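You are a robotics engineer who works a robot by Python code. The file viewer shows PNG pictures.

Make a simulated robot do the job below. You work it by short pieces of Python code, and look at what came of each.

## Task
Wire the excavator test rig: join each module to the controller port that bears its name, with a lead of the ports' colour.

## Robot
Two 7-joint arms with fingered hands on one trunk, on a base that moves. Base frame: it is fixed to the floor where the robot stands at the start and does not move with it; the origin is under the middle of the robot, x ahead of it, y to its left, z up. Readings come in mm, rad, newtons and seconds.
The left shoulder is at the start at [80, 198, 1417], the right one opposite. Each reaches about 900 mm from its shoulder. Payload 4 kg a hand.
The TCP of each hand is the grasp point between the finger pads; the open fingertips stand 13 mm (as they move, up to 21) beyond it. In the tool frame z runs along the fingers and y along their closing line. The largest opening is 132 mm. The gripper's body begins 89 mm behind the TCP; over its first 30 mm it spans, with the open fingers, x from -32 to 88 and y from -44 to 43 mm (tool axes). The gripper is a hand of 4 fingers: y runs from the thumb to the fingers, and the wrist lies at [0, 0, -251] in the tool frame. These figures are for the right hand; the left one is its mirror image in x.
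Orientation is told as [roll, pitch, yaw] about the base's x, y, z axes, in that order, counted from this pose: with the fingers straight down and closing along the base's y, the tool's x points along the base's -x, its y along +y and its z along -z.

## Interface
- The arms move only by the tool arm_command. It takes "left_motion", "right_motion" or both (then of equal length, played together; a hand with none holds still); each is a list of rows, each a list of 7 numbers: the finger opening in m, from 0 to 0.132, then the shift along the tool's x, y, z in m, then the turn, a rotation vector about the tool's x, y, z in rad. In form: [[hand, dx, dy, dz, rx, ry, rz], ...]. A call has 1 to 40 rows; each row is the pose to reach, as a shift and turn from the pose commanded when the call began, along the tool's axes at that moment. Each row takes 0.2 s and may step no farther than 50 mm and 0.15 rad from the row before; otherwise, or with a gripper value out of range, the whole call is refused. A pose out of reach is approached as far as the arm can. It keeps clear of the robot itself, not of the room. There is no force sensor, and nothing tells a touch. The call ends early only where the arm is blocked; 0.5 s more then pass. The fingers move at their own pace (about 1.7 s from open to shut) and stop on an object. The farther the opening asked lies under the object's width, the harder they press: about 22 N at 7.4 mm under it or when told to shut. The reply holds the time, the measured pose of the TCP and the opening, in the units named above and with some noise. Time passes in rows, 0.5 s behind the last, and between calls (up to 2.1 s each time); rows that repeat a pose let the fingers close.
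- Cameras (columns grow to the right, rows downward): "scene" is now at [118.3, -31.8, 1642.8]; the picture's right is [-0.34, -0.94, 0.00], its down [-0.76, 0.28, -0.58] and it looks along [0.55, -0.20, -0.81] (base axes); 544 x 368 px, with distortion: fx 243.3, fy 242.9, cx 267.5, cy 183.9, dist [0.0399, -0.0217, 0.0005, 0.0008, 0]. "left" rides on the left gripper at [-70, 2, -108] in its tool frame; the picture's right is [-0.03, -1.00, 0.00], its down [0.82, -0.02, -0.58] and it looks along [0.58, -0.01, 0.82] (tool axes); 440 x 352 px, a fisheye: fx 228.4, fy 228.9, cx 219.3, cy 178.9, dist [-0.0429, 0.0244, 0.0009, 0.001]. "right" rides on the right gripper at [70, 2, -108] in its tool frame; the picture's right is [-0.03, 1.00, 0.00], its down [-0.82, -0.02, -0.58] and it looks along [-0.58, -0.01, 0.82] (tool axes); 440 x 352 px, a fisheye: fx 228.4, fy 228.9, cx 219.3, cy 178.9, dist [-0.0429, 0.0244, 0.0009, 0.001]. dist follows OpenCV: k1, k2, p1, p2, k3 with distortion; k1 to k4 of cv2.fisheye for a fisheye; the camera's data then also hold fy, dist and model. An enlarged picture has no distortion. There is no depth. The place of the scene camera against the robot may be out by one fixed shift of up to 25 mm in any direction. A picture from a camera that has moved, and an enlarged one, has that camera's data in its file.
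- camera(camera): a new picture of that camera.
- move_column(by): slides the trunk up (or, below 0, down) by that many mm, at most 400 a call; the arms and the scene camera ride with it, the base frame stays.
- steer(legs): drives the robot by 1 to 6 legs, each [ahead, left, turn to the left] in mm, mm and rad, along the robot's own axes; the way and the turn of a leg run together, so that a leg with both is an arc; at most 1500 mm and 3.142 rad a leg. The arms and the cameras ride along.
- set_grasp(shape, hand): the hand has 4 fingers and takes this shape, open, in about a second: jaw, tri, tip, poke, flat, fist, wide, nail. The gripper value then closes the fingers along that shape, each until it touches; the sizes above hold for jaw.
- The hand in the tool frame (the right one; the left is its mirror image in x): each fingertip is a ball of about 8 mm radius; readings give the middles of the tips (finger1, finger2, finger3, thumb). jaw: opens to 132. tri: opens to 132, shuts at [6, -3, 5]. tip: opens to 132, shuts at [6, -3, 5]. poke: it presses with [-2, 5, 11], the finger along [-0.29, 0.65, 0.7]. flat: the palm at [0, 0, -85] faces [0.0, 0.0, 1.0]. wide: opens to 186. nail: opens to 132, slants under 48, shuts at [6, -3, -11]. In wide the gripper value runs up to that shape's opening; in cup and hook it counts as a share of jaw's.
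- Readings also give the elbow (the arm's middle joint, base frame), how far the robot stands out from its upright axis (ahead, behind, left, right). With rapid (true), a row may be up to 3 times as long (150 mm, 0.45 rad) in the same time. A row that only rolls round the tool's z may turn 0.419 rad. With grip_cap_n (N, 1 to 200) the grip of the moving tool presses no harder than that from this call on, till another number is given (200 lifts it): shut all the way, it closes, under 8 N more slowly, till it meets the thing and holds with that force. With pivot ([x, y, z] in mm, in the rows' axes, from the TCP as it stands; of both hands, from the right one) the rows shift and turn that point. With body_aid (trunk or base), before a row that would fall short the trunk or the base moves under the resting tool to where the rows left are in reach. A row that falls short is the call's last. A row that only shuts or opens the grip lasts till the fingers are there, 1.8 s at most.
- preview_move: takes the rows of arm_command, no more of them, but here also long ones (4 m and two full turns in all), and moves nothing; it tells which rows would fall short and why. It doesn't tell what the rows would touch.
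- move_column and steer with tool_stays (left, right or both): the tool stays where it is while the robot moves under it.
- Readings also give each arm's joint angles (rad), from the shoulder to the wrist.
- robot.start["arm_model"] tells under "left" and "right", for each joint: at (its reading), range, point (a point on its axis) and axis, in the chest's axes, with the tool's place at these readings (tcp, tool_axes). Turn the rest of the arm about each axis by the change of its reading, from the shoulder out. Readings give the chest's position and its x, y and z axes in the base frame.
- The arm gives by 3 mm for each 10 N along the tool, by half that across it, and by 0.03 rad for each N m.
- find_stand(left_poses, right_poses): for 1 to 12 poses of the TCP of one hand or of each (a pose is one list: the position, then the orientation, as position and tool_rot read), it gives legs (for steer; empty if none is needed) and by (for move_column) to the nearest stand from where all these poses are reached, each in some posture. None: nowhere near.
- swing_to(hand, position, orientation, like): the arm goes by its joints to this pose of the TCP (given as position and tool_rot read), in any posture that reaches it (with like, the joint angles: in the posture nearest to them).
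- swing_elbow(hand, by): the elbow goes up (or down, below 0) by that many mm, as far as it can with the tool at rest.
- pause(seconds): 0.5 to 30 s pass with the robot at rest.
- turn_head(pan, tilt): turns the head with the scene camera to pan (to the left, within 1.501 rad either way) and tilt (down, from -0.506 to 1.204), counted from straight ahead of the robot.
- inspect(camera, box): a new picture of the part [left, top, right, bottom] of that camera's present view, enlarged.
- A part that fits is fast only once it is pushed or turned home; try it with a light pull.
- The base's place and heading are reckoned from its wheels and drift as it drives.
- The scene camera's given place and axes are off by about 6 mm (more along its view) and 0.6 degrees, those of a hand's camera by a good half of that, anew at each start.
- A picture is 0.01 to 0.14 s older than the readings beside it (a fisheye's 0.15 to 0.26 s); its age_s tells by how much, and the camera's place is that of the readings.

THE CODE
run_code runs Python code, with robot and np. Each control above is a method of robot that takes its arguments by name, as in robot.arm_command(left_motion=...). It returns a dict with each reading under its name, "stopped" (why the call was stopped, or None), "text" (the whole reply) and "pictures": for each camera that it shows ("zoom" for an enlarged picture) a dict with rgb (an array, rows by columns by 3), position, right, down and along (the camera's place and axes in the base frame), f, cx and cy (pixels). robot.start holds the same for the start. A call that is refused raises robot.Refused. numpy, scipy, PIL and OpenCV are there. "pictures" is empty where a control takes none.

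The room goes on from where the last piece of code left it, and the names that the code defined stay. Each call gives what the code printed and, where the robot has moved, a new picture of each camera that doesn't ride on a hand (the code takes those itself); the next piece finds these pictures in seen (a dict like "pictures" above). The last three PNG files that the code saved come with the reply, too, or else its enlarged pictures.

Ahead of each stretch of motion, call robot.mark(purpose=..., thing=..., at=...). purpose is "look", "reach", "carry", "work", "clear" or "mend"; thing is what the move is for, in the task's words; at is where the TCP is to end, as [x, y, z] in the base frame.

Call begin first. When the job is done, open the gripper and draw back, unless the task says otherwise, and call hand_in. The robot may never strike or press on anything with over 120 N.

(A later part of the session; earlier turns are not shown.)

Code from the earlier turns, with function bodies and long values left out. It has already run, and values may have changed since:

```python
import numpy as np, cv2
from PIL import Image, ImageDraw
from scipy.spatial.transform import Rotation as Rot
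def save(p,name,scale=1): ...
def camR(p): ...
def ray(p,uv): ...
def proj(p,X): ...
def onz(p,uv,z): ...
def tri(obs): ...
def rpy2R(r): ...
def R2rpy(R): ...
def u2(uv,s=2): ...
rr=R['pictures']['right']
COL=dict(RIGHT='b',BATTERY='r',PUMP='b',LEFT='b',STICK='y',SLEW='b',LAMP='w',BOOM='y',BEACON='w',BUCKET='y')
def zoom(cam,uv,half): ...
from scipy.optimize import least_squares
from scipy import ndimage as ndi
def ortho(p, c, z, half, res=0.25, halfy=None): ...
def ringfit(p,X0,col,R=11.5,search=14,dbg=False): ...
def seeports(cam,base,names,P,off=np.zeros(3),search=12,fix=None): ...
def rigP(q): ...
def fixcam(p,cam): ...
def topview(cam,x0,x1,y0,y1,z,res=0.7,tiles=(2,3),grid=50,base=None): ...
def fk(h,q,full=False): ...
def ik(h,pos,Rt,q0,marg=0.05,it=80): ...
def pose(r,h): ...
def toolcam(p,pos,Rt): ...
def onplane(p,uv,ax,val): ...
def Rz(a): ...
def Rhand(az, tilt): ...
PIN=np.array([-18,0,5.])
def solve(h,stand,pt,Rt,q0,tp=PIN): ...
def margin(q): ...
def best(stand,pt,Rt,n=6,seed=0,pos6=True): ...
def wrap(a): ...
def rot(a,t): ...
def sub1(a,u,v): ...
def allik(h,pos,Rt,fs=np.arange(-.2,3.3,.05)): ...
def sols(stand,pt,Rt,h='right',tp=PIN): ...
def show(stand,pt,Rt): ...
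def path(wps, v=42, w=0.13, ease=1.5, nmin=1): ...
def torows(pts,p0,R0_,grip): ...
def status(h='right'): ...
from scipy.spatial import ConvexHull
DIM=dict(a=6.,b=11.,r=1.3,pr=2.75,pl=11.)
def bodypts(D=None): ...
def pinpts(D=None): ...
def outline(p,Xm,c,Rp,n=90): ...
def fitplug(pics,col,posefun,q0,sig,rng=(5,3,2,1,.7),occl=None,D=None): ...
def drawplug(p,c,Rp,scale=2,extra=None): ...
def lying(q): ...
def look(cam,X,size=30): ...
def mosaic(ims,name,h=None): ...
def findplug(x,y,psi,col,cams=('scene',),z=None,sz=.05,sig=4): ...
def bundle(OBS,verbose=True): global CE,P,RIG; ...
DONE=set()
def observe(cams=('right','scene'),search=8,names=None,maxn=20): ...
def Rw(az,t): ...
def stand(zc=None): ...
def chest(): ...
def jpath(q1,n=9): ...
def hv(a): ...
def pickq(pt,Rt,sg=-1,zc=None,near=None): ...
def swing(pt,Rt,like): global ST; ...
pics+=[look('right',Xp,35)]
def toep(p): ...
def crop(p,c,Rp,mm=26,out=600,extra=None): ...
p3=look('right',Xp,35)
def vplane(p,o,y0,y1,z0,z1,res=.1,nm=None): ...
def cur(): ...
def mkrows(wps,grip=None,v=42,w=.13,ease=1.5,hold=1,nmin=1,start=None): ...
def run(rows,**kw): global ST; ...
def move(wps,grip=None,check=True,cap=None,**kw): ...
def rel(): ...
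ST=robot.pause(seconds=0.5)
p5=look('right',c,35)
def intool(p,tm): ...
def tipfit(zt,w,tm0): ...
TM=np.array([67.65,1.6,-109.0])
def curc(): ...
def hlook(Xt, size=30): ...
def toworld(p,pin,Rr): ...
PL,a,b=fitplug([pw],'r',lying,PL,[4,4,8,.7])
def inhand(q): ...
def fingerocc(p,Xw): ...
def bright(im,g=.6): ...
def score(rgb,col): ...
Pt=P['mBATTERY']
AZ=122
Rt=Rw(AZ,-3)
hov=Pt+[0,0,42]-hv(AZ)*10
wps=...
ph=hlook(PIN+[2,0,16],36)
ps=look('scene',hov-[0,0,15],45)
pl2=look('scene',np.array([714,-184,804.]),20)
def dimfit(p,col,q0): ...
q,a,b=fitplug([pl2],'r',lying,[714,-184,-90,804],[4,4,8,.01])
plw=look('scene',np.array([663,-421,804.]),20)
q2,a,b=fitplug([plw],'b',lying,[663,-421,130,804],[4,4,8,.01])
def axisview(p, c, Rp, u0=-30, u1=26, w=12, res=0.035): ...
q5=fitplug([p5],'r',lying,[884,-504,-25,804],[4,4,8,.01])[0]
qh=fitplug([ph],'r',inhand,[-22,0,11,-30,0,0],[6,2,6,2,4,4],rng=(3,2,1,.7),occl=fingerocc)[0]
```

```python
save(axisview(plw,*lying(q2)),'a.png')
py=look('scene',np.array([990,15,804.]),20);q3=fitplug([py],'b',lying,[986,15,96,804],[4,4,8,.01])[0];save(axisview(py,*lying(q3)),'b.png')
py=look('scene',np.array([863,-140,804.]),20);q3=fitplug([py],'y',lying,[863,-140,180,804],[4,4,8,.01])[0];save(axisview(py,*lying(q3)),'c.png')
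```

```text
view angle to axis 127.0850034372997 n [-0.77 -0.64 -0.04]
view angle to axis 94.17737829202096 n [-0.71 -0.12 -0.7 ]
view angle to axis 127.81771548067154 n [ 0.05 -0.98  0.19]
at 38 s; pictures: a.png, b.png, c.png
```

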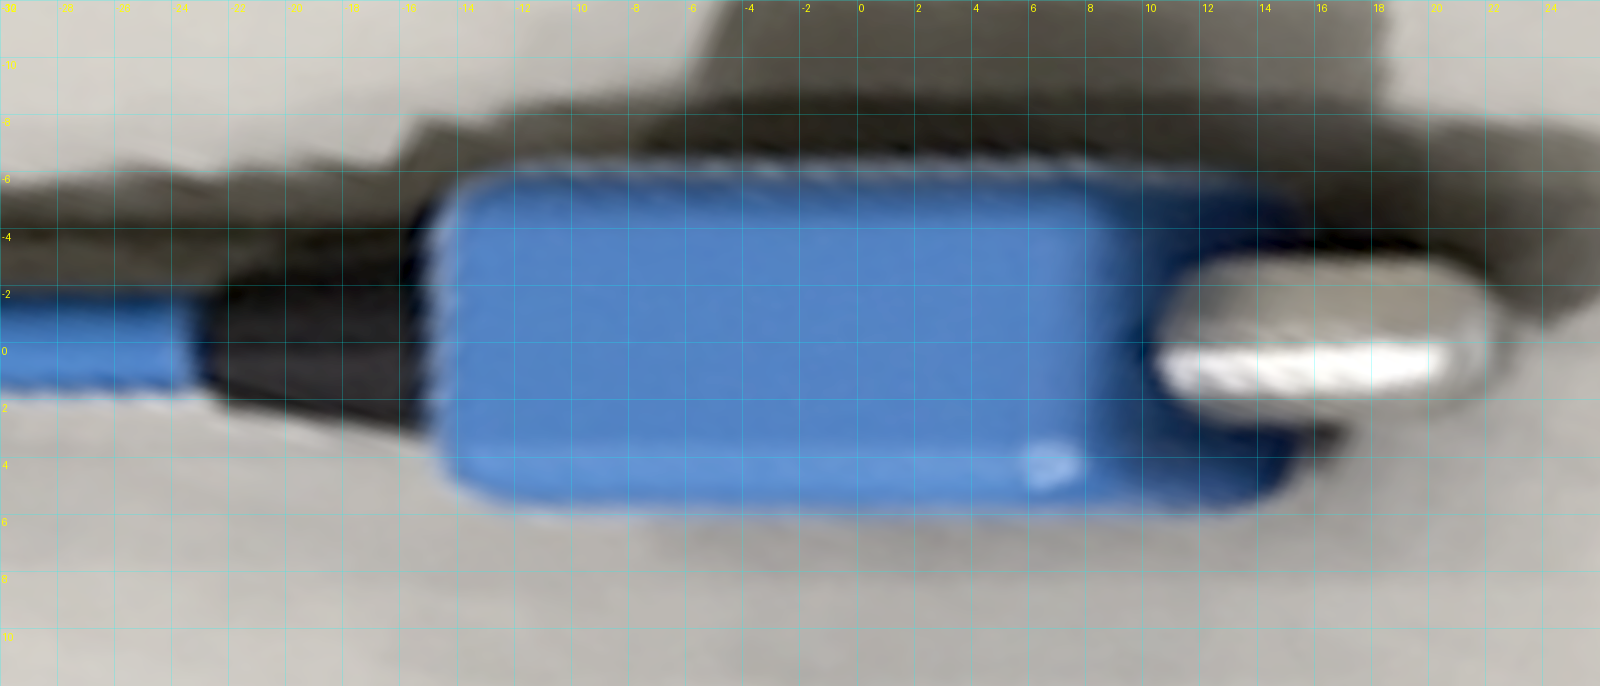

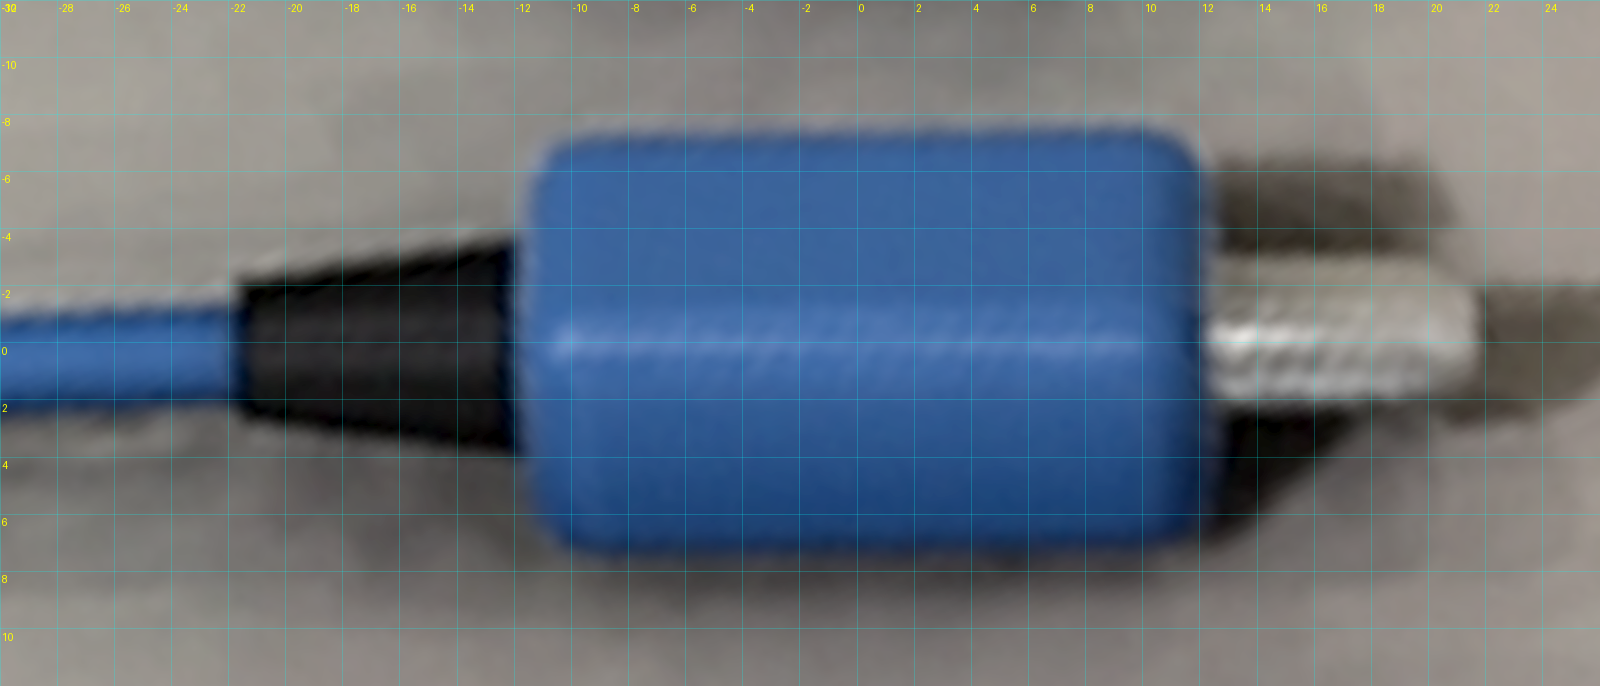

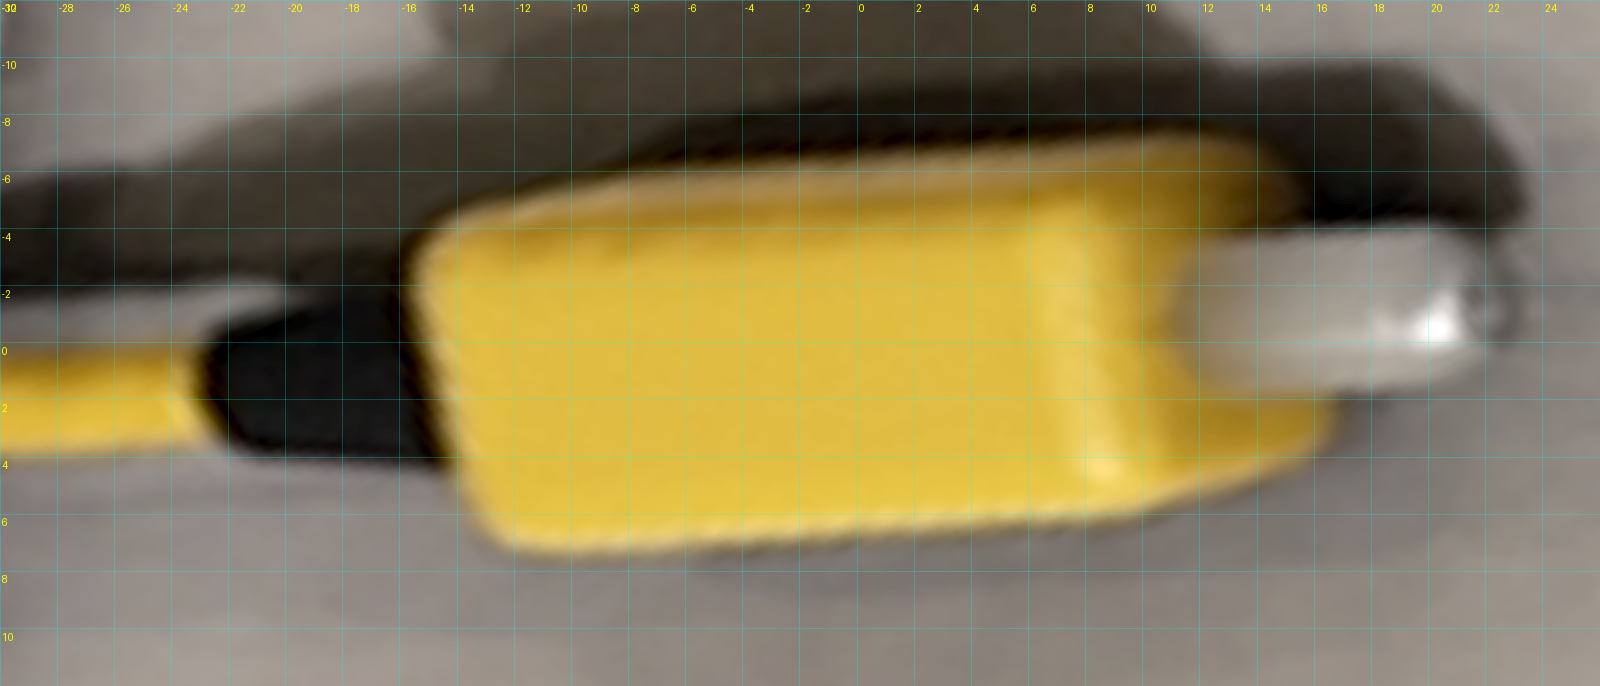

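```python
DIM.update(a=6.0,b=12,r=2.0,pr=2.7,pl=9.8)
_t=np.linspace(0,2*np.pi,36,endpoint=False)
def rev(prof):return np.concatenate([np.c_[np.full(36,u),r*np.cos(_t),r*np.sin(_t)] for u,r in prof])
def pinpts(D=None):return rev([(12,2.7),(19.8,2.7),(20.8,2.35),(21.5,1.8),(21.8,1.2)])
RELIEF=rev([(-12,3.7),(-22,2.3)])
def inside(X):
    e=np.abs(X)-[10,4,4];b=np.linalg.norm(np.maximum(e,0),axis=-1)+np.minimum(e.max(-1),0)<1.9
    r=np.hypot(X[...,1],X[...,2]);u=X[...,0]
    return b|((u>11)&(u<21)&(r<2.55))|((u<-11)&(u>-22)&(r<3.55+(u+12)*.14))|((u<-21.9)&(r<1.9))
def fingersegs():
    out=[]
    for C in ST['right_fingertips']:
        C=np.array(C);s=np.sign(C[1]);D=C+[0,18.5*s,-13];out+=[(C,D),(D,D+[0,13*s,-31])]
    return out
def hid_fingers(Xt,front=True):
    d=Xt-TM;d/=np.linalg.norm(d,axis=1)[:,None];o=np.zeros(len(Xt),bool)
    for A,B in fingersegs():
        for u in np.linspace(0,1,6):o|=np.linalg.norm(np.cross(A+(B-A)*u-TM,d),axis=1)<8.6
    return o
def fitfull(p,posefun,q0,sig,rng=(1.6,1,.6,.4),occl=None,ret=False):
    q=np.array(q0,float);f=np.log(np.asarray(p['rgb']).astype(np.float32)+25);ch=[ndi.gaussian_filter(f[...,i],.7) for i in range(3)];parts=[(bodypts(),90),(pinpts(),50),(RELIEF,60)]
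    for rg_ in rng:
        c,Rp=posefun(q);X3=[];nr=[]
        for Xm,n in parts:
            a,b=outline(p,Xm,c,Rp,n);X3.append(a);nr.append(b)
        X3=np.concatenate(X3);nr=np.concatenate(nr);cam=Rp.T@(p['position']-c);v=cam-X3;v/=np.linalg.norm(v,axis=1)[:,None]
        vis=~inside(X3[:,None]+v[:,None]*np.arange(.3,30,.4)[None,:,None]).any(1)
        if occl:vis&=~occl(X3@Rp.T+c)
        X3=X3[vis];nr=nr[vis];uv=proj(p,X3@Rp.T+c);k=p['f']/((c-p['position'])@camR(p)[:,2])
        ts=np.arange(-rg_*k-1.5,rg_*k+1.51,.2);pp=uv[:,None]+ts[None,:,None]*nr[:,None]
        g=np.sqrt(sum(np.gradient(ndi.map_coordinates(c_,[pp[...,1],pp[...,0]],order=1,mode='nearest'),axis=1)**2 for c_ in ch))*5
        j=(np.sqrt(g)*np.exp(-.5*(ts/(rg_*k+1.5))**2)).argmax(1);ok=(g[np.arange(len(j)),j]>.06)&(j>0)&(j<len(ts)-1)
        X,n,m=X3[ok],nr[ok],(uv+ts[j][:,None]*nr)[ok]
        def res(q,raw=False):
            c,Rp=posefun(q);r=((proj(p,X@Rp.T+c)-m)*n).sum(1)/k
            if raw:return r
            return np.r_[np.sign(r)*np.sqrt(np.log1p((r/max(.12,rg_/4))**2)),(q-q0)/sig]
        q=least_squares(res,q,x_scale=np.array(sig,float),max_nfev=30).x
    r=res(q,True);return q,int((np.abs(r)<.2).sum()),len(X3)
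def crop(p,c,Rp,mm=26,out=600,extra=None,g=.65,ctr=None):
    uv=proj(p,c if ctr is None else ctr)[0];k=p['f']/((c-p['position'])@camR(p)[:,2]);h=mm*k;s=out/(2*h)
    M=np.array([[s,0,-s*(uv[0]-h)],[0,s,-s*(uv[1]-h)]]);im=bright(cv2.warpAffine(np.asarray(p['rgb']),M,(out,out),flags=cv2.INTER_CUBIC),g)
    for Xm,cl in[(bodypts(),(0,255,0)),(pinpts(),(255,0,255)),(RELIEF,(255,255,0))]:
        w=proj(p,Xm@Rp.T+c)*s+M[:,2];hh=ConvexHull(w).vertices
        cv2.polylines(im,[np.round(w[hh]*16).astype(np.int32)],True,cl,1,cv2.LINE_AA,4)
    for X in (extra or []):
        w=proj(p,X)*s+M[:,2];cv2.polylines(im,[np.round(w*16).astype(np.int32)],True,(0,255,255),1,cv2.LINE_AA,4)
    return im
ph=hlook(PIN+[2,0,10],32)
for g0 in(-30,-38,-46):
    q=fitplug([ph],'r',inhand,[-22,0,11,g0,0,0],[6,2,6,1,4,4],rng=(3,2,1),occl=fingerocc)[0]
    o=fitfull(ph,inhand,q,[4,2,4,10,4,3],occl=hid_fingers);print(o,inhand(o[0])[0]+inhand(o[0])[1][:,0]*20)
qh=o[0];save(crop(ph,*inhand(qh),mm=30,out=900),'a.png')
print(fitfull(p5,lying,q5,[4,4,4,8]),fitfull(p3,lying,PL*[1,1,1,0]+[2,0,0,804],[4,4,4,8]))
```

```text
(array([-21.81,   0.11,   9.14, -32.29,  -0.9 ,   0.96]), 118, 127) [-11.13  -0.21  26.05]
(array([-21.82,   0.11,   9.16, -32.35,  -0.9 ,   1.04]), 118, 127) [-11.12  -0.21  26.05]
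(array([-21.87,   0.39,   9.24, -32.61,   0.09,  -3.88]), 104, 124) [-11.09   0.42  26.09]
(array([ 883.4 , -503.74,  -24.61,  803.74]), 138, 156) (array([ 885.57, -504.37,  -24.33,  803.84]), 143, 154)
at 38 s; pictures: a.png
```

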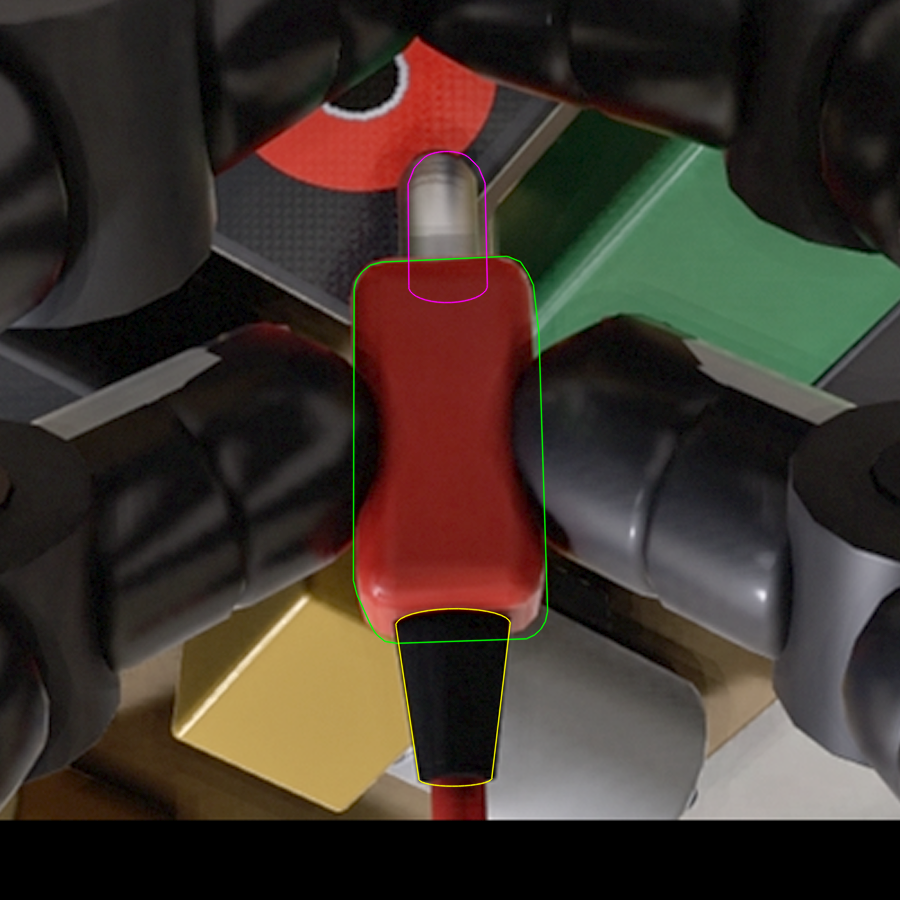

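```python
RR=10.7
def lin(rgb,col):
    f=np.asarray(rgb).astype(np.float32)
    return np.clip({'r':f[...,0]-f[...,1],'b':f[...,2]-f[...,0],'y':f[...,0]-f[...,2],'w':f.min(2)}[col],0,None)
OFF=np.zeros(3)
def locate(target=None,maxd=300,verbose=True,search=9,guess=None):
    global OFF
    pin0,R0_=curc();pin=pin0+OFF if guess is None else guess;Rr=R0_.copy();base=intool(dict(rr),TM);Zs={}
    for n in P:
        if n in DONE:continue
        Xt=Rr.T@(P[n]-pin)+PIN;uv=proj(base,Xt)[0]
        if np.linalg.norm(Xt-TM)>maxd or not(8<uv[0]<432 and 8<uv[1]<288) or np.hypot(uv[0]-219,uv[1]-179)>245:continue
        Zs[n]=hlook(Xt,26)
    offs=[]
    for n,z in Zs.items():
        X,r_,q_=ringfit(toworld(z,pin,Rr),P[n],COL[n[1:]],R=RR,search=search)
        if q_>.6 and abs(r_-RR)<.6:offs.append((np.linalg.norm(P[n]-pin),P[n]-X))
    if offs:offs.sort(key=lambda t:t[0]);pin=pin+np.median([o[1] for o in offs[:3]],0)
    th=np.linspace(0,2*np.pi,72,endpoint=False);e=np.c_[np.cos(th),np.sin(th),0*th];Ss={n:ndi.gaussian_filter(lin(z['rgb'],COL[n[1:]]),.9) for n,z in Zs.items()}
    q=np.r_[pin-pin0,0,0,0]
    for w in(2.5,1.5,.8,.5):
        pin=pin0+q[:3];Rr=Rot.from_rotvec(q[3:]).as_matrix()@R0_;D=[];C=[];Wt=[];cnt={}
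        for n,z in Zs.items():
            rs=np.arange(RR-w-.4,RR+w+.4,.04);X=P[n]+e[:,None]*rs[None,:,None];uv=proj(toworld(z,pin,Rr),X.reshape(-1,3)).reshape(72,-1,2)
            pr=ndi.map_coordinates(Ss[n],[uv[...,1],uv[...,0]],order=1,mode='nearest');g=-np.gradient(ndi.gaussian_filter1d(pr,2,axis=1),axis=1);j=g.argmax(1);gm=g.max(1)
            ok=(pr[:,0]-pr[:,-1]>14)&(j>1)&(j<len(rs)-2)&(gm>.3*np.percentile(gm,92))&~hid_fingers((P[n]+e*RR-pin)@Rr+PIN)
            if ok.sum()<10:continue
            D.append(ray(z,uv[np.arange(72),j][ok]));C.append(np.tile(P[n],(ok.sum(),1)));Wt.append(np.full(ok.sum(),1 if n==target else min(1,150/np.linalg.norm(P[n]-pin-Rr@(TM-PIN)))*.5));cnt[n]=int(ok.sum())
        if not D:print('no rings');return pin0+OFF,R0_
        D=np.concatenate(D);C=np.concatenate(C);Wt=np.concatenate(Wt)
        def res(q,raw=False):
            Rr=Rot.from_rotvec(q[3:]).as_matrix()@R0_;cam=pin0+q[:3]+Rr@(TM-PIN);d=D@Rr.T;X=cam+d*((C[:,2]-cam[2])/d[:,2])[:,None];r=np.linalg.norm(X-C,axis=1)-RR
            if raw:return r
            return np.r_[Wt*np.sign(r)*np.sqrt(np.log1p((r/max(.12,w/5))**2)),q[:3]/3,q[3:]/.002]
        q=least_squares(res,q,x_scale=[1,1,1,.003,.003,.003]).x
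    r=res(q,True);OFF=q[:3].copy()
    if verbose:print('loc off',q[:3].round(1),'rot',np.degrees(q[3:]).round(2),'inl %d/%d'%((abs(r)<.25).sum(),len(r)),cnt)
    return pin0+q[:3],Rot.from_rotvec(q[3:]).as_matrix()@R0_
def circ(C,r):return C+r*np.c_[np.cos(np.r_[_t,0]),np.sin(np.r_[_t,0]),np.zeros(37)]
def aim(n,qh,g_sig=10,name='a.png',big=30):
    col=COL[n[1:]];pin,Rr=locate(n);ph=hlook(inhand(qh)[0],32)
    best=None
    for dg in(0,-8,8):
        q=fitplug([ph],col,inhand,np.array(qh)+[0,0,0,dg,0,0],[5,2,5,1.5,4,3],rng=(3,2,1),occl=fingerocc)[0]
        o=fitfull(ph,inhand,q,[4,2,4,g_sig,4,3],occl=hid_fingers)
        if best is None or o[1]>best[1]:best=o
    qh=best[0];c,Rp=inhand(qh);u=Rr@Rp[:,0];tip=pin+Rr@(c+Rp[:,0]*19.5-PIN)
    ex_=[(circ(P[n],r)-pin)@Rr+PIN for r in(RR,3.1)]
    save(crop(ph,c,Rp,mm=big,out=800,extra=ex_),name)
    print('inhand',qh.round(1),best[1:],'pinch u,off',((PIN-c)@Rp).round(1),'| axis',u.round(2),'tilt %.1f'%np.degrees(np.arccos(-u[2])),'tip-port',(tip-P[n]).round(1))
    return pin,Rr,qh,tip,u
pin,Rr,qh,tip,u=aim('mBATTERY',qh);print(pin,cur()[0])
```

```text
loc off [ 4.1  3.6 -1.8] rot [-0.19  0.02  0.04] inl 295/295 {'mRIGHT': 72, 'mBATTERY': 21, 'cBATTERY': 30, 'cLEFT': 29, 'cRIGHT': 71, 'cSLEW': 72}
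inhand [-22.    0.3   9.4 -32.7  -0.2  -2.9] (105, 123) pinch u,off [-1.6 -0.  -5.7] | axis [-0.26  0.41 -0.87] tilt 29.1 tip-port [ 5.2  4.2 17.2]
[649.22 156.34 867.04] [645.69 147.96 867.17]
at 38 s; pictures: a.png
```

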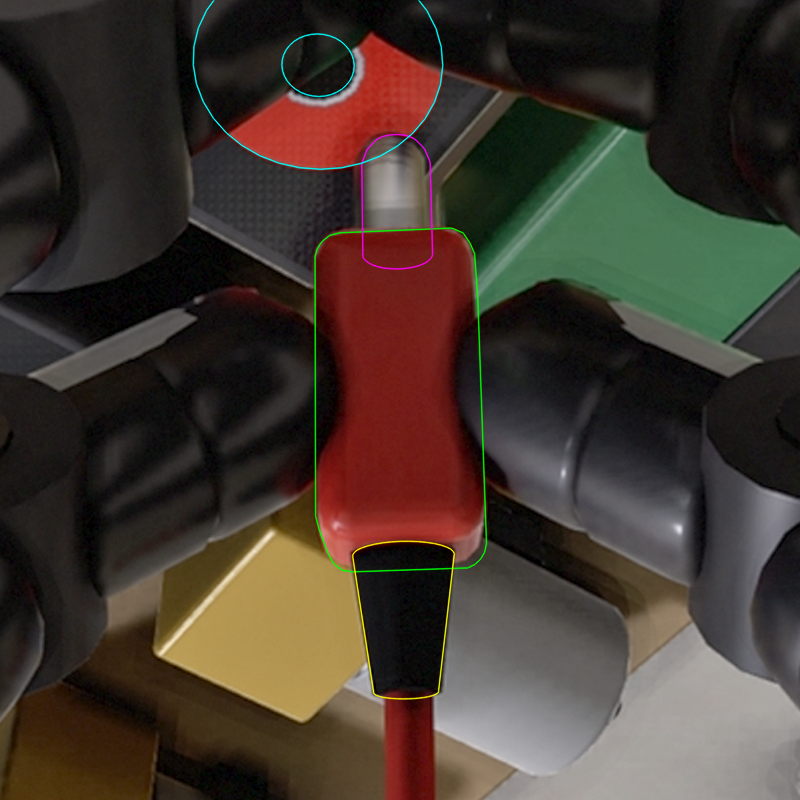

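```python
NM='mBATTERY'
def shift(dv,Rr,v=8,hold=2,grip=None,cap=None,Rn=None,ease=1.):
    p=np.zeros(3);rows=mkrows([(np.asarray(dv,float),Rr if Rn is None else Rn)],grip=grip,v=v,hold=hold,start=(p,Rr),ease=ease);run(rows,**({'grip_cap_n':cap} if cap else {}))
robot.mark(purpose='work',thing='red lead: plug into the BATTERY module',at=(P[NM]+[0,0,13]-Rr@PIN).tolist())
shift(P[NM]+[0,0,4.5]-tip,Rr)
pin,Rr,qh,tip,u=aim(NM,qh)
```

```text
t 38.6 n 5 stop None pinch [643.2 145.2 854.7] w 7.4 q [-0.9, 0.41, 0.65, 0.74, 0.78, -2.29, 1.07]
loc off [ 4.   2.8 -2.3] rot [-0.11  0.   -0.03] inl 370/375 {'mRIGHT': 72, 'mBATTERY': 31, 'cBATTERY': 19, 'cLEFT': 37, 'cRIGHT': 72, 'cSLEW': 72, 'cPUMP': 72}
inhand [-22.    0.1   9.5 -33.3  -0.9  -0.9] (109, 126) pinch u,off [-1.6 -0.1 -5.8] | axis [-0.27  0.41 -0.87] tilt 29.8 tip-port [ 1.2 -1.8  4.5]
at 39 s; pictures: scene, a.png
```

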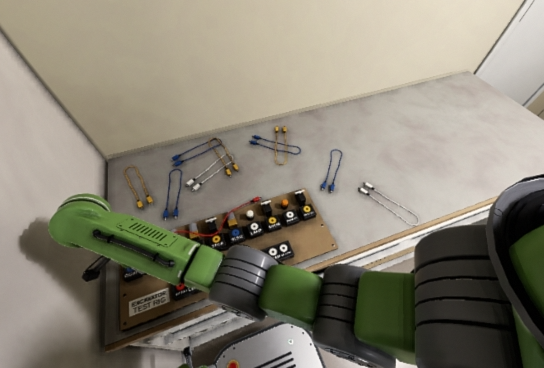

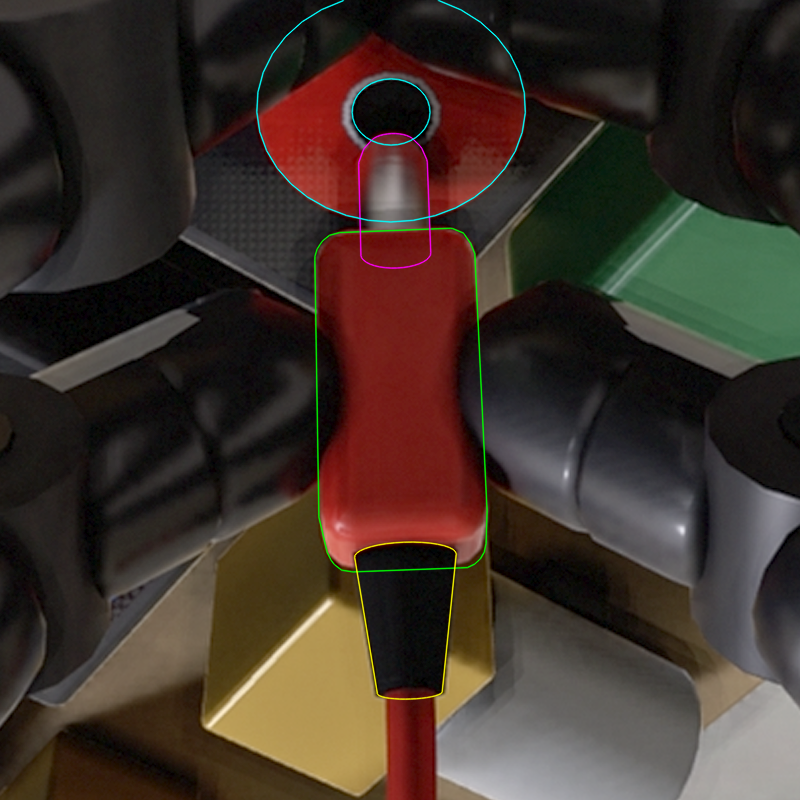

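```python
dv=P[NM]+[0,0,-.5]-tip
rows=mkrows([(dv*[1,1,.3],Rr),(dv,Rr)],v=2.5,hold=2,start=(np.zeros(3),Rr),ease=0);run(rows)
pin,Rr,qh,tip,u=aim(NM,qh)
```

```text
t 39.9 n 5 stop None pinch [641.9 146.8 850.2] w 7.4 q [-0.9, 0.42, 0.64, 0.74, 0.76, -2.28, 1.06]
loc off [ 3.9  2.5 -1.9] rot [-0.12 -0.   -0.01] inl 391/395 {'mRIGHT': 72, 'mBATTERY': 36, 'mPUMP': 10, 'cBATTERY': 18, 'cLEFT': 43, 'cRIGHT': 72, 'cSLEW': 72, 'cPUMP': 72}
inhand [-22.1   0.    8.4 -30.4  -0.9   0.8] (111, 123) pinch u,off [-0.9 -0.1 -5.3] | axis [-0.25  0.38 -0.89] tilt 26.8 tip-port [ 0.6 -0.8  1.4]
at 40 s; pictures: scene, a.png
```

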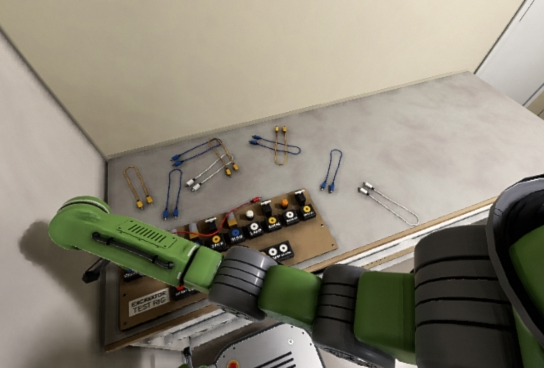

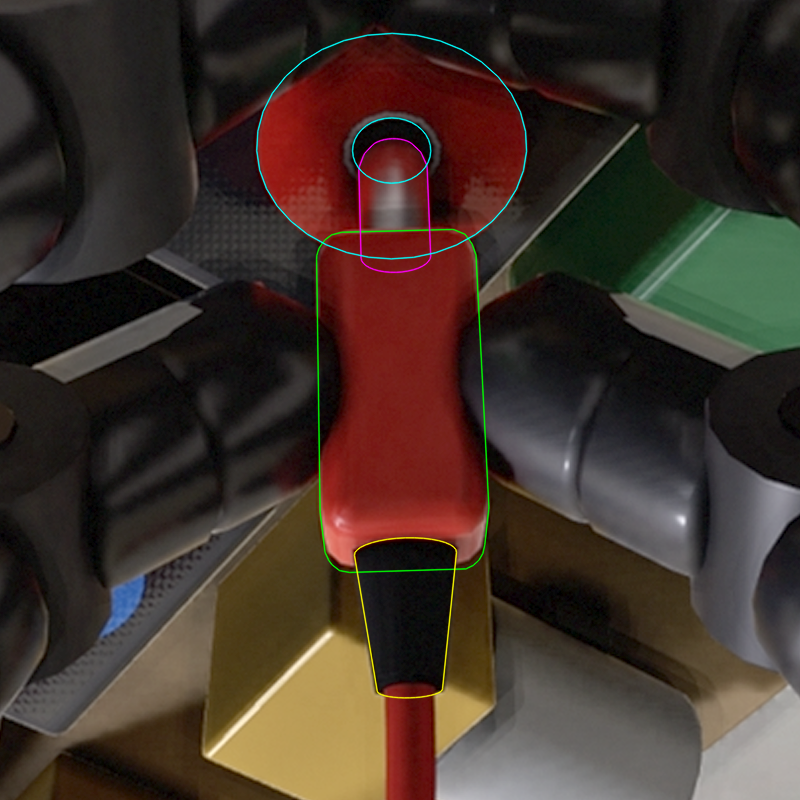

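```python
def arcpt(n,th,dep,Lp,off,fw):
    t=np.radians(th);return P[n]+fw*(-Lp*np.sin(t)+off*np.cos(t))+[0,0,Lp*np.cos(t)+off*np.sin(t)-dep]
fw=hv(AZ)
wps=[(arcpt(NM,th,dp,20.8,5.5,fw),Rr) for th,dp in[(26,.6),(19,1.3),(12,2.2)]]
run(mkrows(wps,v=2.2,hold=2,start=(pin,Rr),ease=0))
pin,Rr,qh,tip,u=aim(NM,np.array(qh)+[-1,0,0,14,0,0]);print(pin-wps[-1][0],ST['right_fingertips'])
```

```text
t 41.2 n 6 stop None pinch [638.9 151.5 849.8] w 7.5 q [-0.91, 0.43, 0.63, 0.74, 0.75, -2.26, 1.07]
loc off [ 3.5  3.3 -2.6] rot [-0.14  0.08  0.02] inl 466/470 {'mRIGHT': 72, 'mBATTERY': 48, 'mPUMP': 28, 'mLEFT': 19, 'cBATTERY': 29, 'cLEFT': 58, 'cRIGHT': 72, 'cSLEW': 72, 'cPUMP': 72}
inhand [-19.1  -1.2   3.2 -19.1  -4.   -3. ] (72, 116) pinch u,off [ 1.9  1.4 -0.4] | axis [-0.19  0.18 -0.96] tilt 15.5 tip-port [-4.5  2.7  3.7]
[ 0.38 -0.24  1.37] [[18.1, 5.0, 3.3], [-18.3, 10.7, 5.4], [-17.6, -10.9, 3.7], [18.4, -7.0, 2.1]]
at 42 s; pictures: scene, a.png
```

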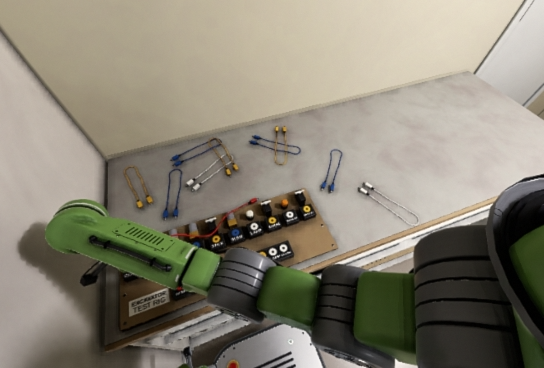

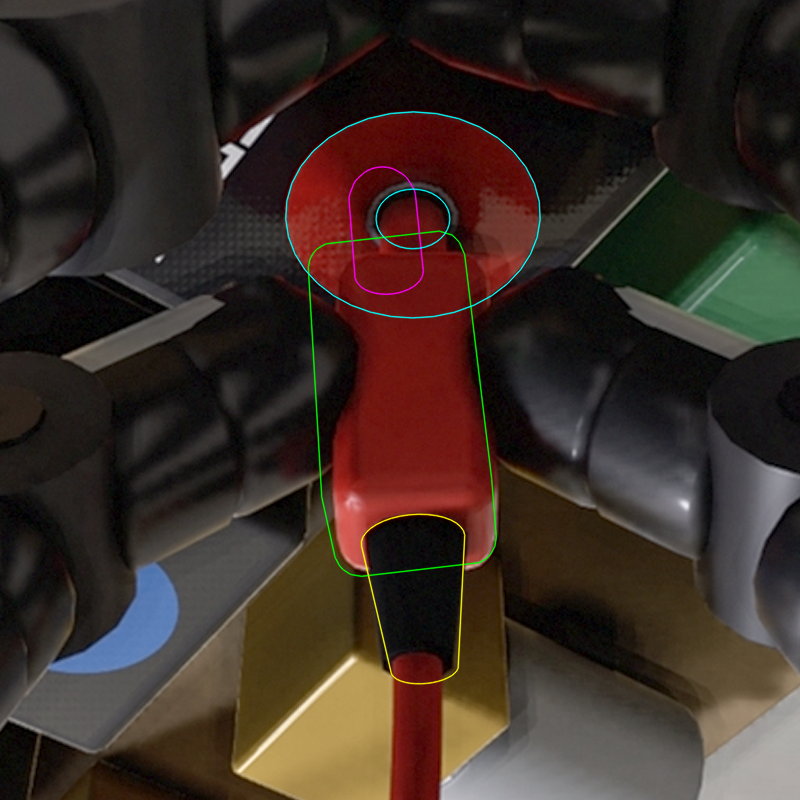

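```python
def aim(n,qh,g_sig=10,name='a.png',big=30,colour=True,dgs=(0,-8,8)):
    col=COL[n[1:]];pin,Rr=locate(n,verbose=False);ph=hlook(inhand(qh)[0]+[0,0,3],32)
    best=None
    for dg in dgs:
        q=np.array(qh)+[0,0,0,dg,0,0];cands=[q]
        if colour:cands.append(fitplug([ph],col,inhand,q,[5,2,5,1.5,4,3],rng=(3,2,1),occl=fingerocc)[0])
        for q in cands:
            o=fitfull(ph,inhand,q,[3,1.5,3,g_sig,3,3],rng=(2.2,1.4,.9,.6,.4),occl=hid_fingers)
            if best is None or o[1]>best[1]:best=o
    qh=best[0];c,Rp=inhand(qh);u=Rr@Rp[:,0];tip=pin+Rr@(c+Rp[:,0]*19.5-PIN)
    ex_=[(circ(P[n],r)-pin)@Rr+PIN for r in(RR,3.1)]
    save(crop(ph,c,Rp,mm=big,out=800,extra=ex_),name)
    print('inhand',qh.round(1),best[1:],'pinch u,off',((PIN-c)@Rp).round(1),'| axis',u.round(2),'tilt %.1f'%np.degrees(np.arccos(-u[2])),'tip-port',(tip-P[n]).round(1),'pinch-port',(pin-P[n]).round(1),'OFF',OFF.round(1))
    return pin,Rr,qh,tip,u
pin,Rr,qh,tip,u=aim(NM,[-23.2,0,7.3,-17,0,0],colour=False,name='b.png')
```

```text
inhand [-22.6  -0.2   6.6 -16.2   0.    0.4] (97, 115) pinch u,off [-0.3  0.2 -4.8] | axis [-0.11  0.18 -0.98] tilt 12.3 tip-port [-0.   0.1  0.3] pinch-port [-0.2  0.7 20.7] OFF [ 3.5  3.3 -2.6]
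at 42 s; pictures: b.png
```

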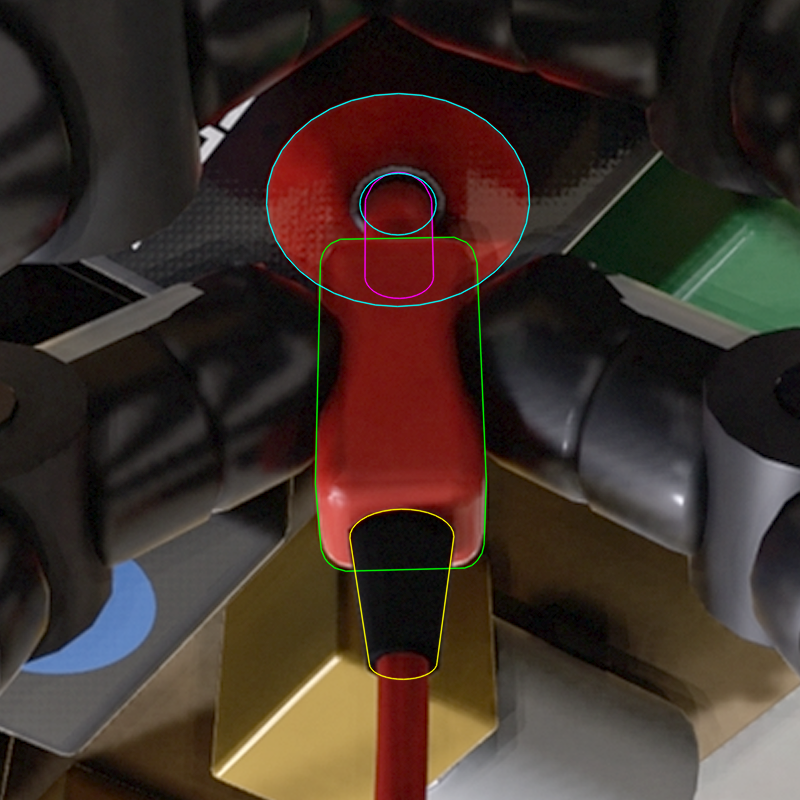

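```python
Lp=19.5-((PIN-inhand(qh)[0])@inhand(qh)[1])[0];off=4.9
p_cmd=wps[-1][0]
st=(pin*[1,1,0]+[0,0,p_cmd[2]+.7],Rr)
wps=[(arcpt(NM,th,dp,Lp,off,fw),Rr) for th,dp in[(6,1),(0,1.6),(0,3.2)]]
run(mkrows(wps,v=2.0,hold=2,start=st,ease=0))
pin,Rr,qh,tip,u=aim(NM,[-22.8,0,5.5,-4,0,0],colour=False,dgs=(0,-5));print(pin-wps[-1][0],ST['right_fingertips'])
```

```text
t 42.8 n 6 stop None pinch [635.9 156.9 845.6] w 7.6 q [-0.92, 0.44, 0.61, 0.73, 0.74, -2.25, 1.07]
inhand [-22.4  -0.4   3.9  -1.    0.1  -1.3] (83, 103) pinch u,off [ 1.1  0.5 -4.3] | axis [ 0.03 -0.04 -1.  ] tilt 2.8 tip-port [-0.7  0.7 -1.2] pinch-port [-3.2  5.3 17. ] OFF [ 3.1  3.3 -1.8]
[-0.57  1.18  0.4 ] [[18.1, 5.0, 3.3], [-18.2, 11.6, 3.4], [-17.6, -10.9, 3.7], [18.4, -7.0, 2.1]]
at 43 s; pictures: scene, a.png
```

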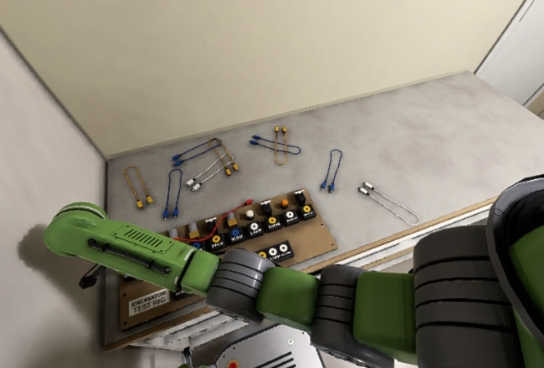

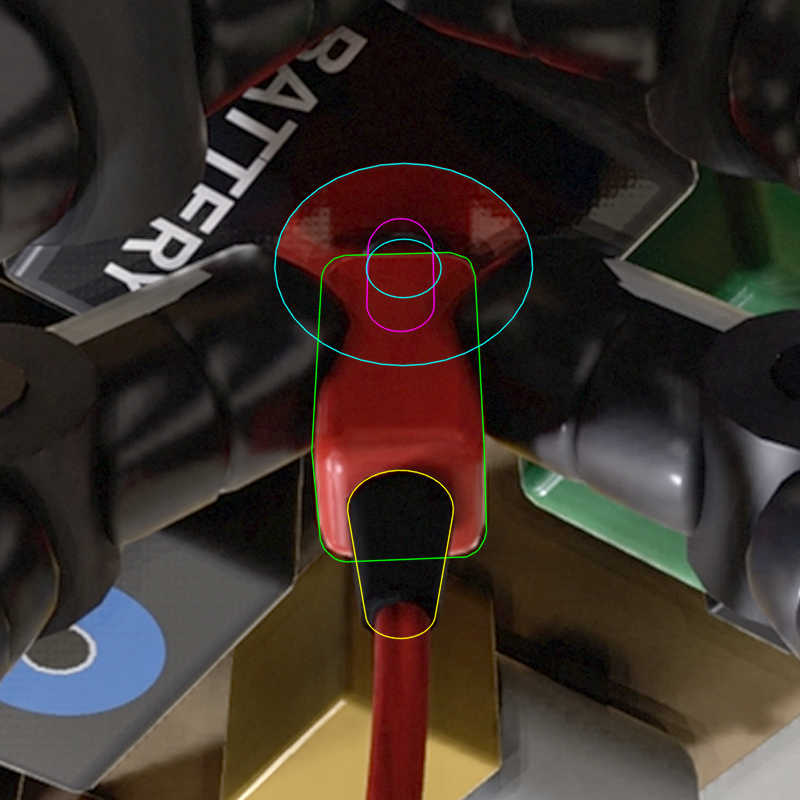

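```python
dv=np.array([0,0,-8.])-fw*.8
rows=[[0.,0,0,0,0,0,0]]+mkrows([(dv*[1,1,.2],Rr),(dv,Rr)],grip=0.,v=2.0,hold=2,start=(np.zeros(3),Rr),ease=0)
run(rows,grip_cap_n=20)
pin,Rr,qh,tip,u=aim(NM,[-22.4,0,3,-3,0,0],colour=False,dgs=(0,));print(ST['right_fingertips'])
```

```text
t 49.5 n 8 stop None pinch [636.9 156.3 840.5] w 7.1 q [-0.92, 0.44, 0.6, 0.73, 0.73, -2.22, 1.05]
inhand [-22.9  -0.4   3.7  -1.6   0.3  -1.1] (83, 100) pinch u,off [ 1.4  0.5 -4.8] | axis [ 0.02 -0.03 -1.  ] tilt 2.2 tip-port [-0.2  0.6 -6.5] pinch-port [-2.9  5.4 11.3] OFF [ 5.1  1.8 -1.4]
[[18.2, 4.0, 2.0], [-18.2, 10.2, 4.0], [-17.6, -10.9, 3.7], [17.8, -6.0, 3.9]]
at 56 s; pictures: scene, a.png
```

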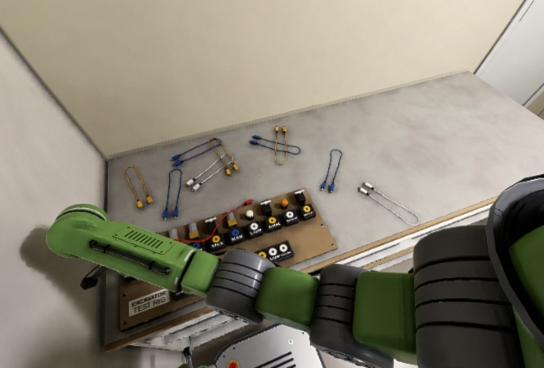

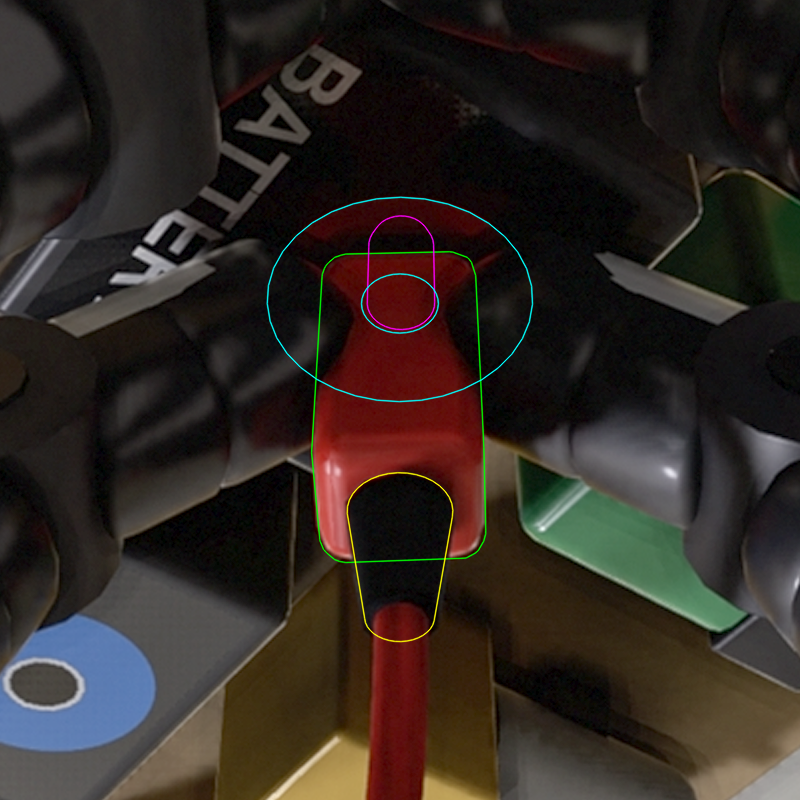

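```python
shift([0,0,-3],Rr,v=1.5,ease=0)
pin,Rr,qh,tip,u=aim(NM,qh,colour=False,dgs=(0,));print(ST['right_fingertips'])
```

```text
t 59.4 n 5 stop None pinch [637.4 156.  840.2] w 7.2 q [-0.92, 0.44, 0.59, 0.73, 0.72, -2.22, 1.05]
inhand [-22.8  -0.6   3.2  -2.8  -0.1  -1. ] (83, 102) pinch u,off [ 2.   0.7 -4.7] | axis [ 0.01 -0.01 -1.  ] tilt 1.0 tip-port [-0.2  0.6 -6.5] pinch-port [-2.3  5.2 10.9] OFF [ 4.9  1.9 -1.4]
[[18.2, 4.0, 2.0], [-18.2, 10.2, 4.0], [-17.6, -10.9, 3.7], [17.8, -6.0, 3.9]]
at 66 s; pictures: scene, a.png
```

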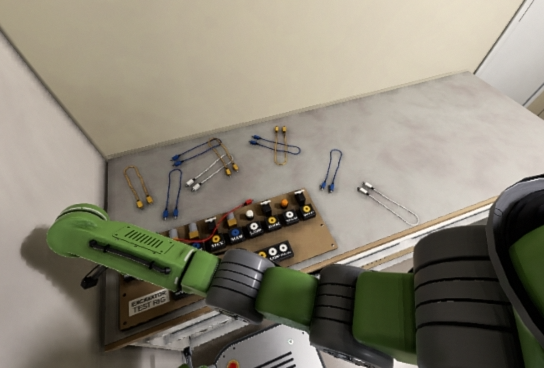

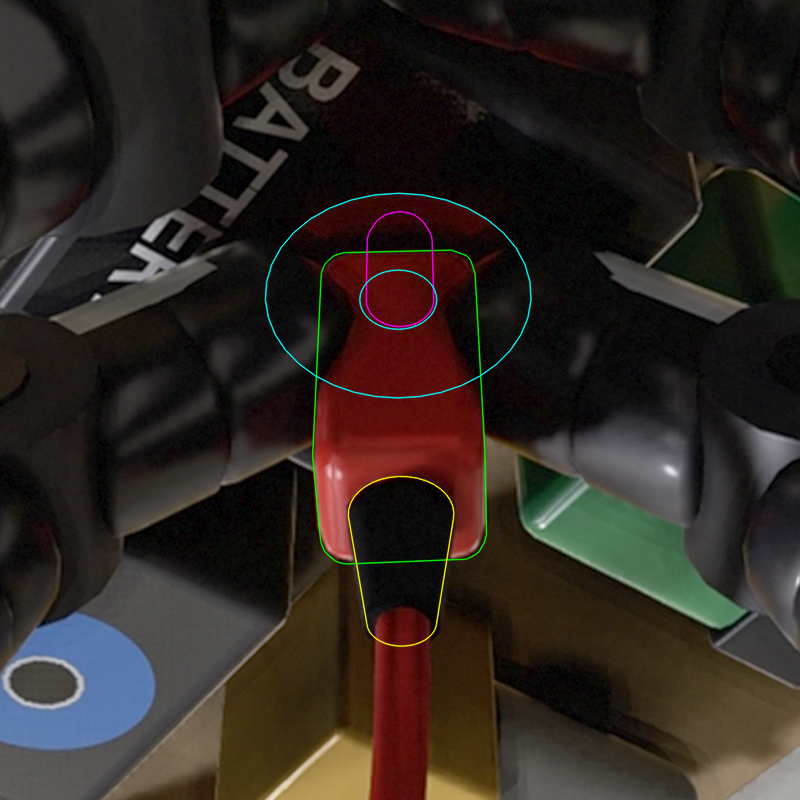

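```python
shift([0,0,7.2],Rr,v=2.5,ease=0,hold=2)
pin,Rr,qh,tip,u=aim(NM,qh,colour=False,dgs=(0,));print(ST['right_fingertips'])
```

```text
t 69.4 n 5 stop None pinch [637.3 155.8 840.9] w 7.1 q [-0.92, 0.45, 0.56, 0.78, 0.75, -2.25, 1.07]
inhand [-22.8  -0.5   4.1  -2.8  -0.4  -1.3] (82, 103) pinch u,off [ 1.1  0.6 -4.7] | axis [-0.   -0.02 -1.  ] tilt 1.0 tip-port [-0.4  0.2 -6.7] pinch-port [-2.5  4.9 11.6] OFF [ 3.9  3.3 -2.4]
[[18.2, 4.0, 2.0], [-18.2, 10.2, 4.0], [-17.6, -10.9, 3.7], [17.8, -6.0, 3.9]]
at 76 s; pictures: scene, a.png
```

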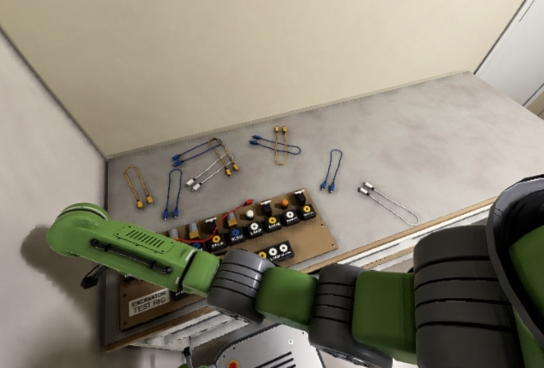

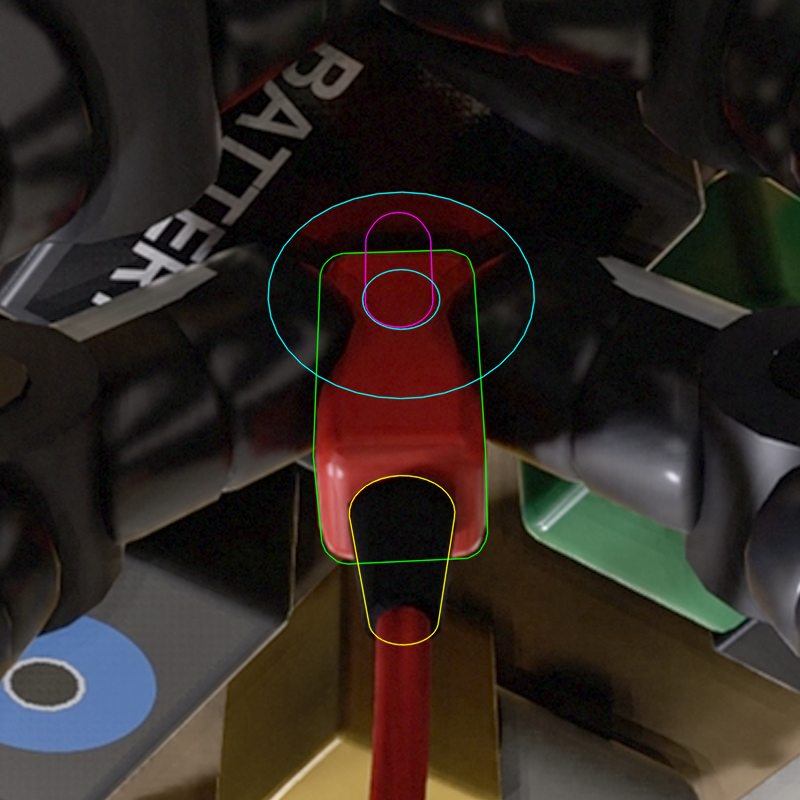

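```python
DONE.add(NM)
p,Rc_=cur()
robot.mark(purpose='clear',thing='red plug in the BATTERY module',at=(p+fw*15+[0,0,80]-Rc_@PIN).tolist())
rows=[[.026,0,0,.001,0,0,0]]+mkrows([(p+fw*6+[0,0,30],Rc_),(p+fw*14+[-5,0,95],Rc_)],grip=.026,v=30,hold=0,ease=1)
run(rows)
robot.mark(purpose='reach',thing='red lead, second plug',at=[700,-170,900])
move([((640,40,975),Rw(95,8)),((690,-150,915),Rw(45,12))],grip=.026,hold=2)
topview('scene',450,900,-350,300,804,res=0.5,tiles=(2,3))[0].save('b.png')
save(robot.camera(camera='right')['pictures']['right'],'a.png',2)
ps=look('scene',P[NM]+[0,0,25],45);save(ps,'c.png',2)
```

```text
t 78.3 n 6 stop None pinch [622.6 165.  933.8] w 25.5 q [-0.95, 0.43, 0.86, 0.65, 0.97, -2.56, 1.31]
t 82.0 n 15 stop None pinch [ 690.4 -148.1  917.9] w 25.5 q [-0.19, -0.26, 1.42, 0.83, 0.98, -2.31, 1.77]
at 82 s; pictures: scene, b.png, a.png, c.png
```

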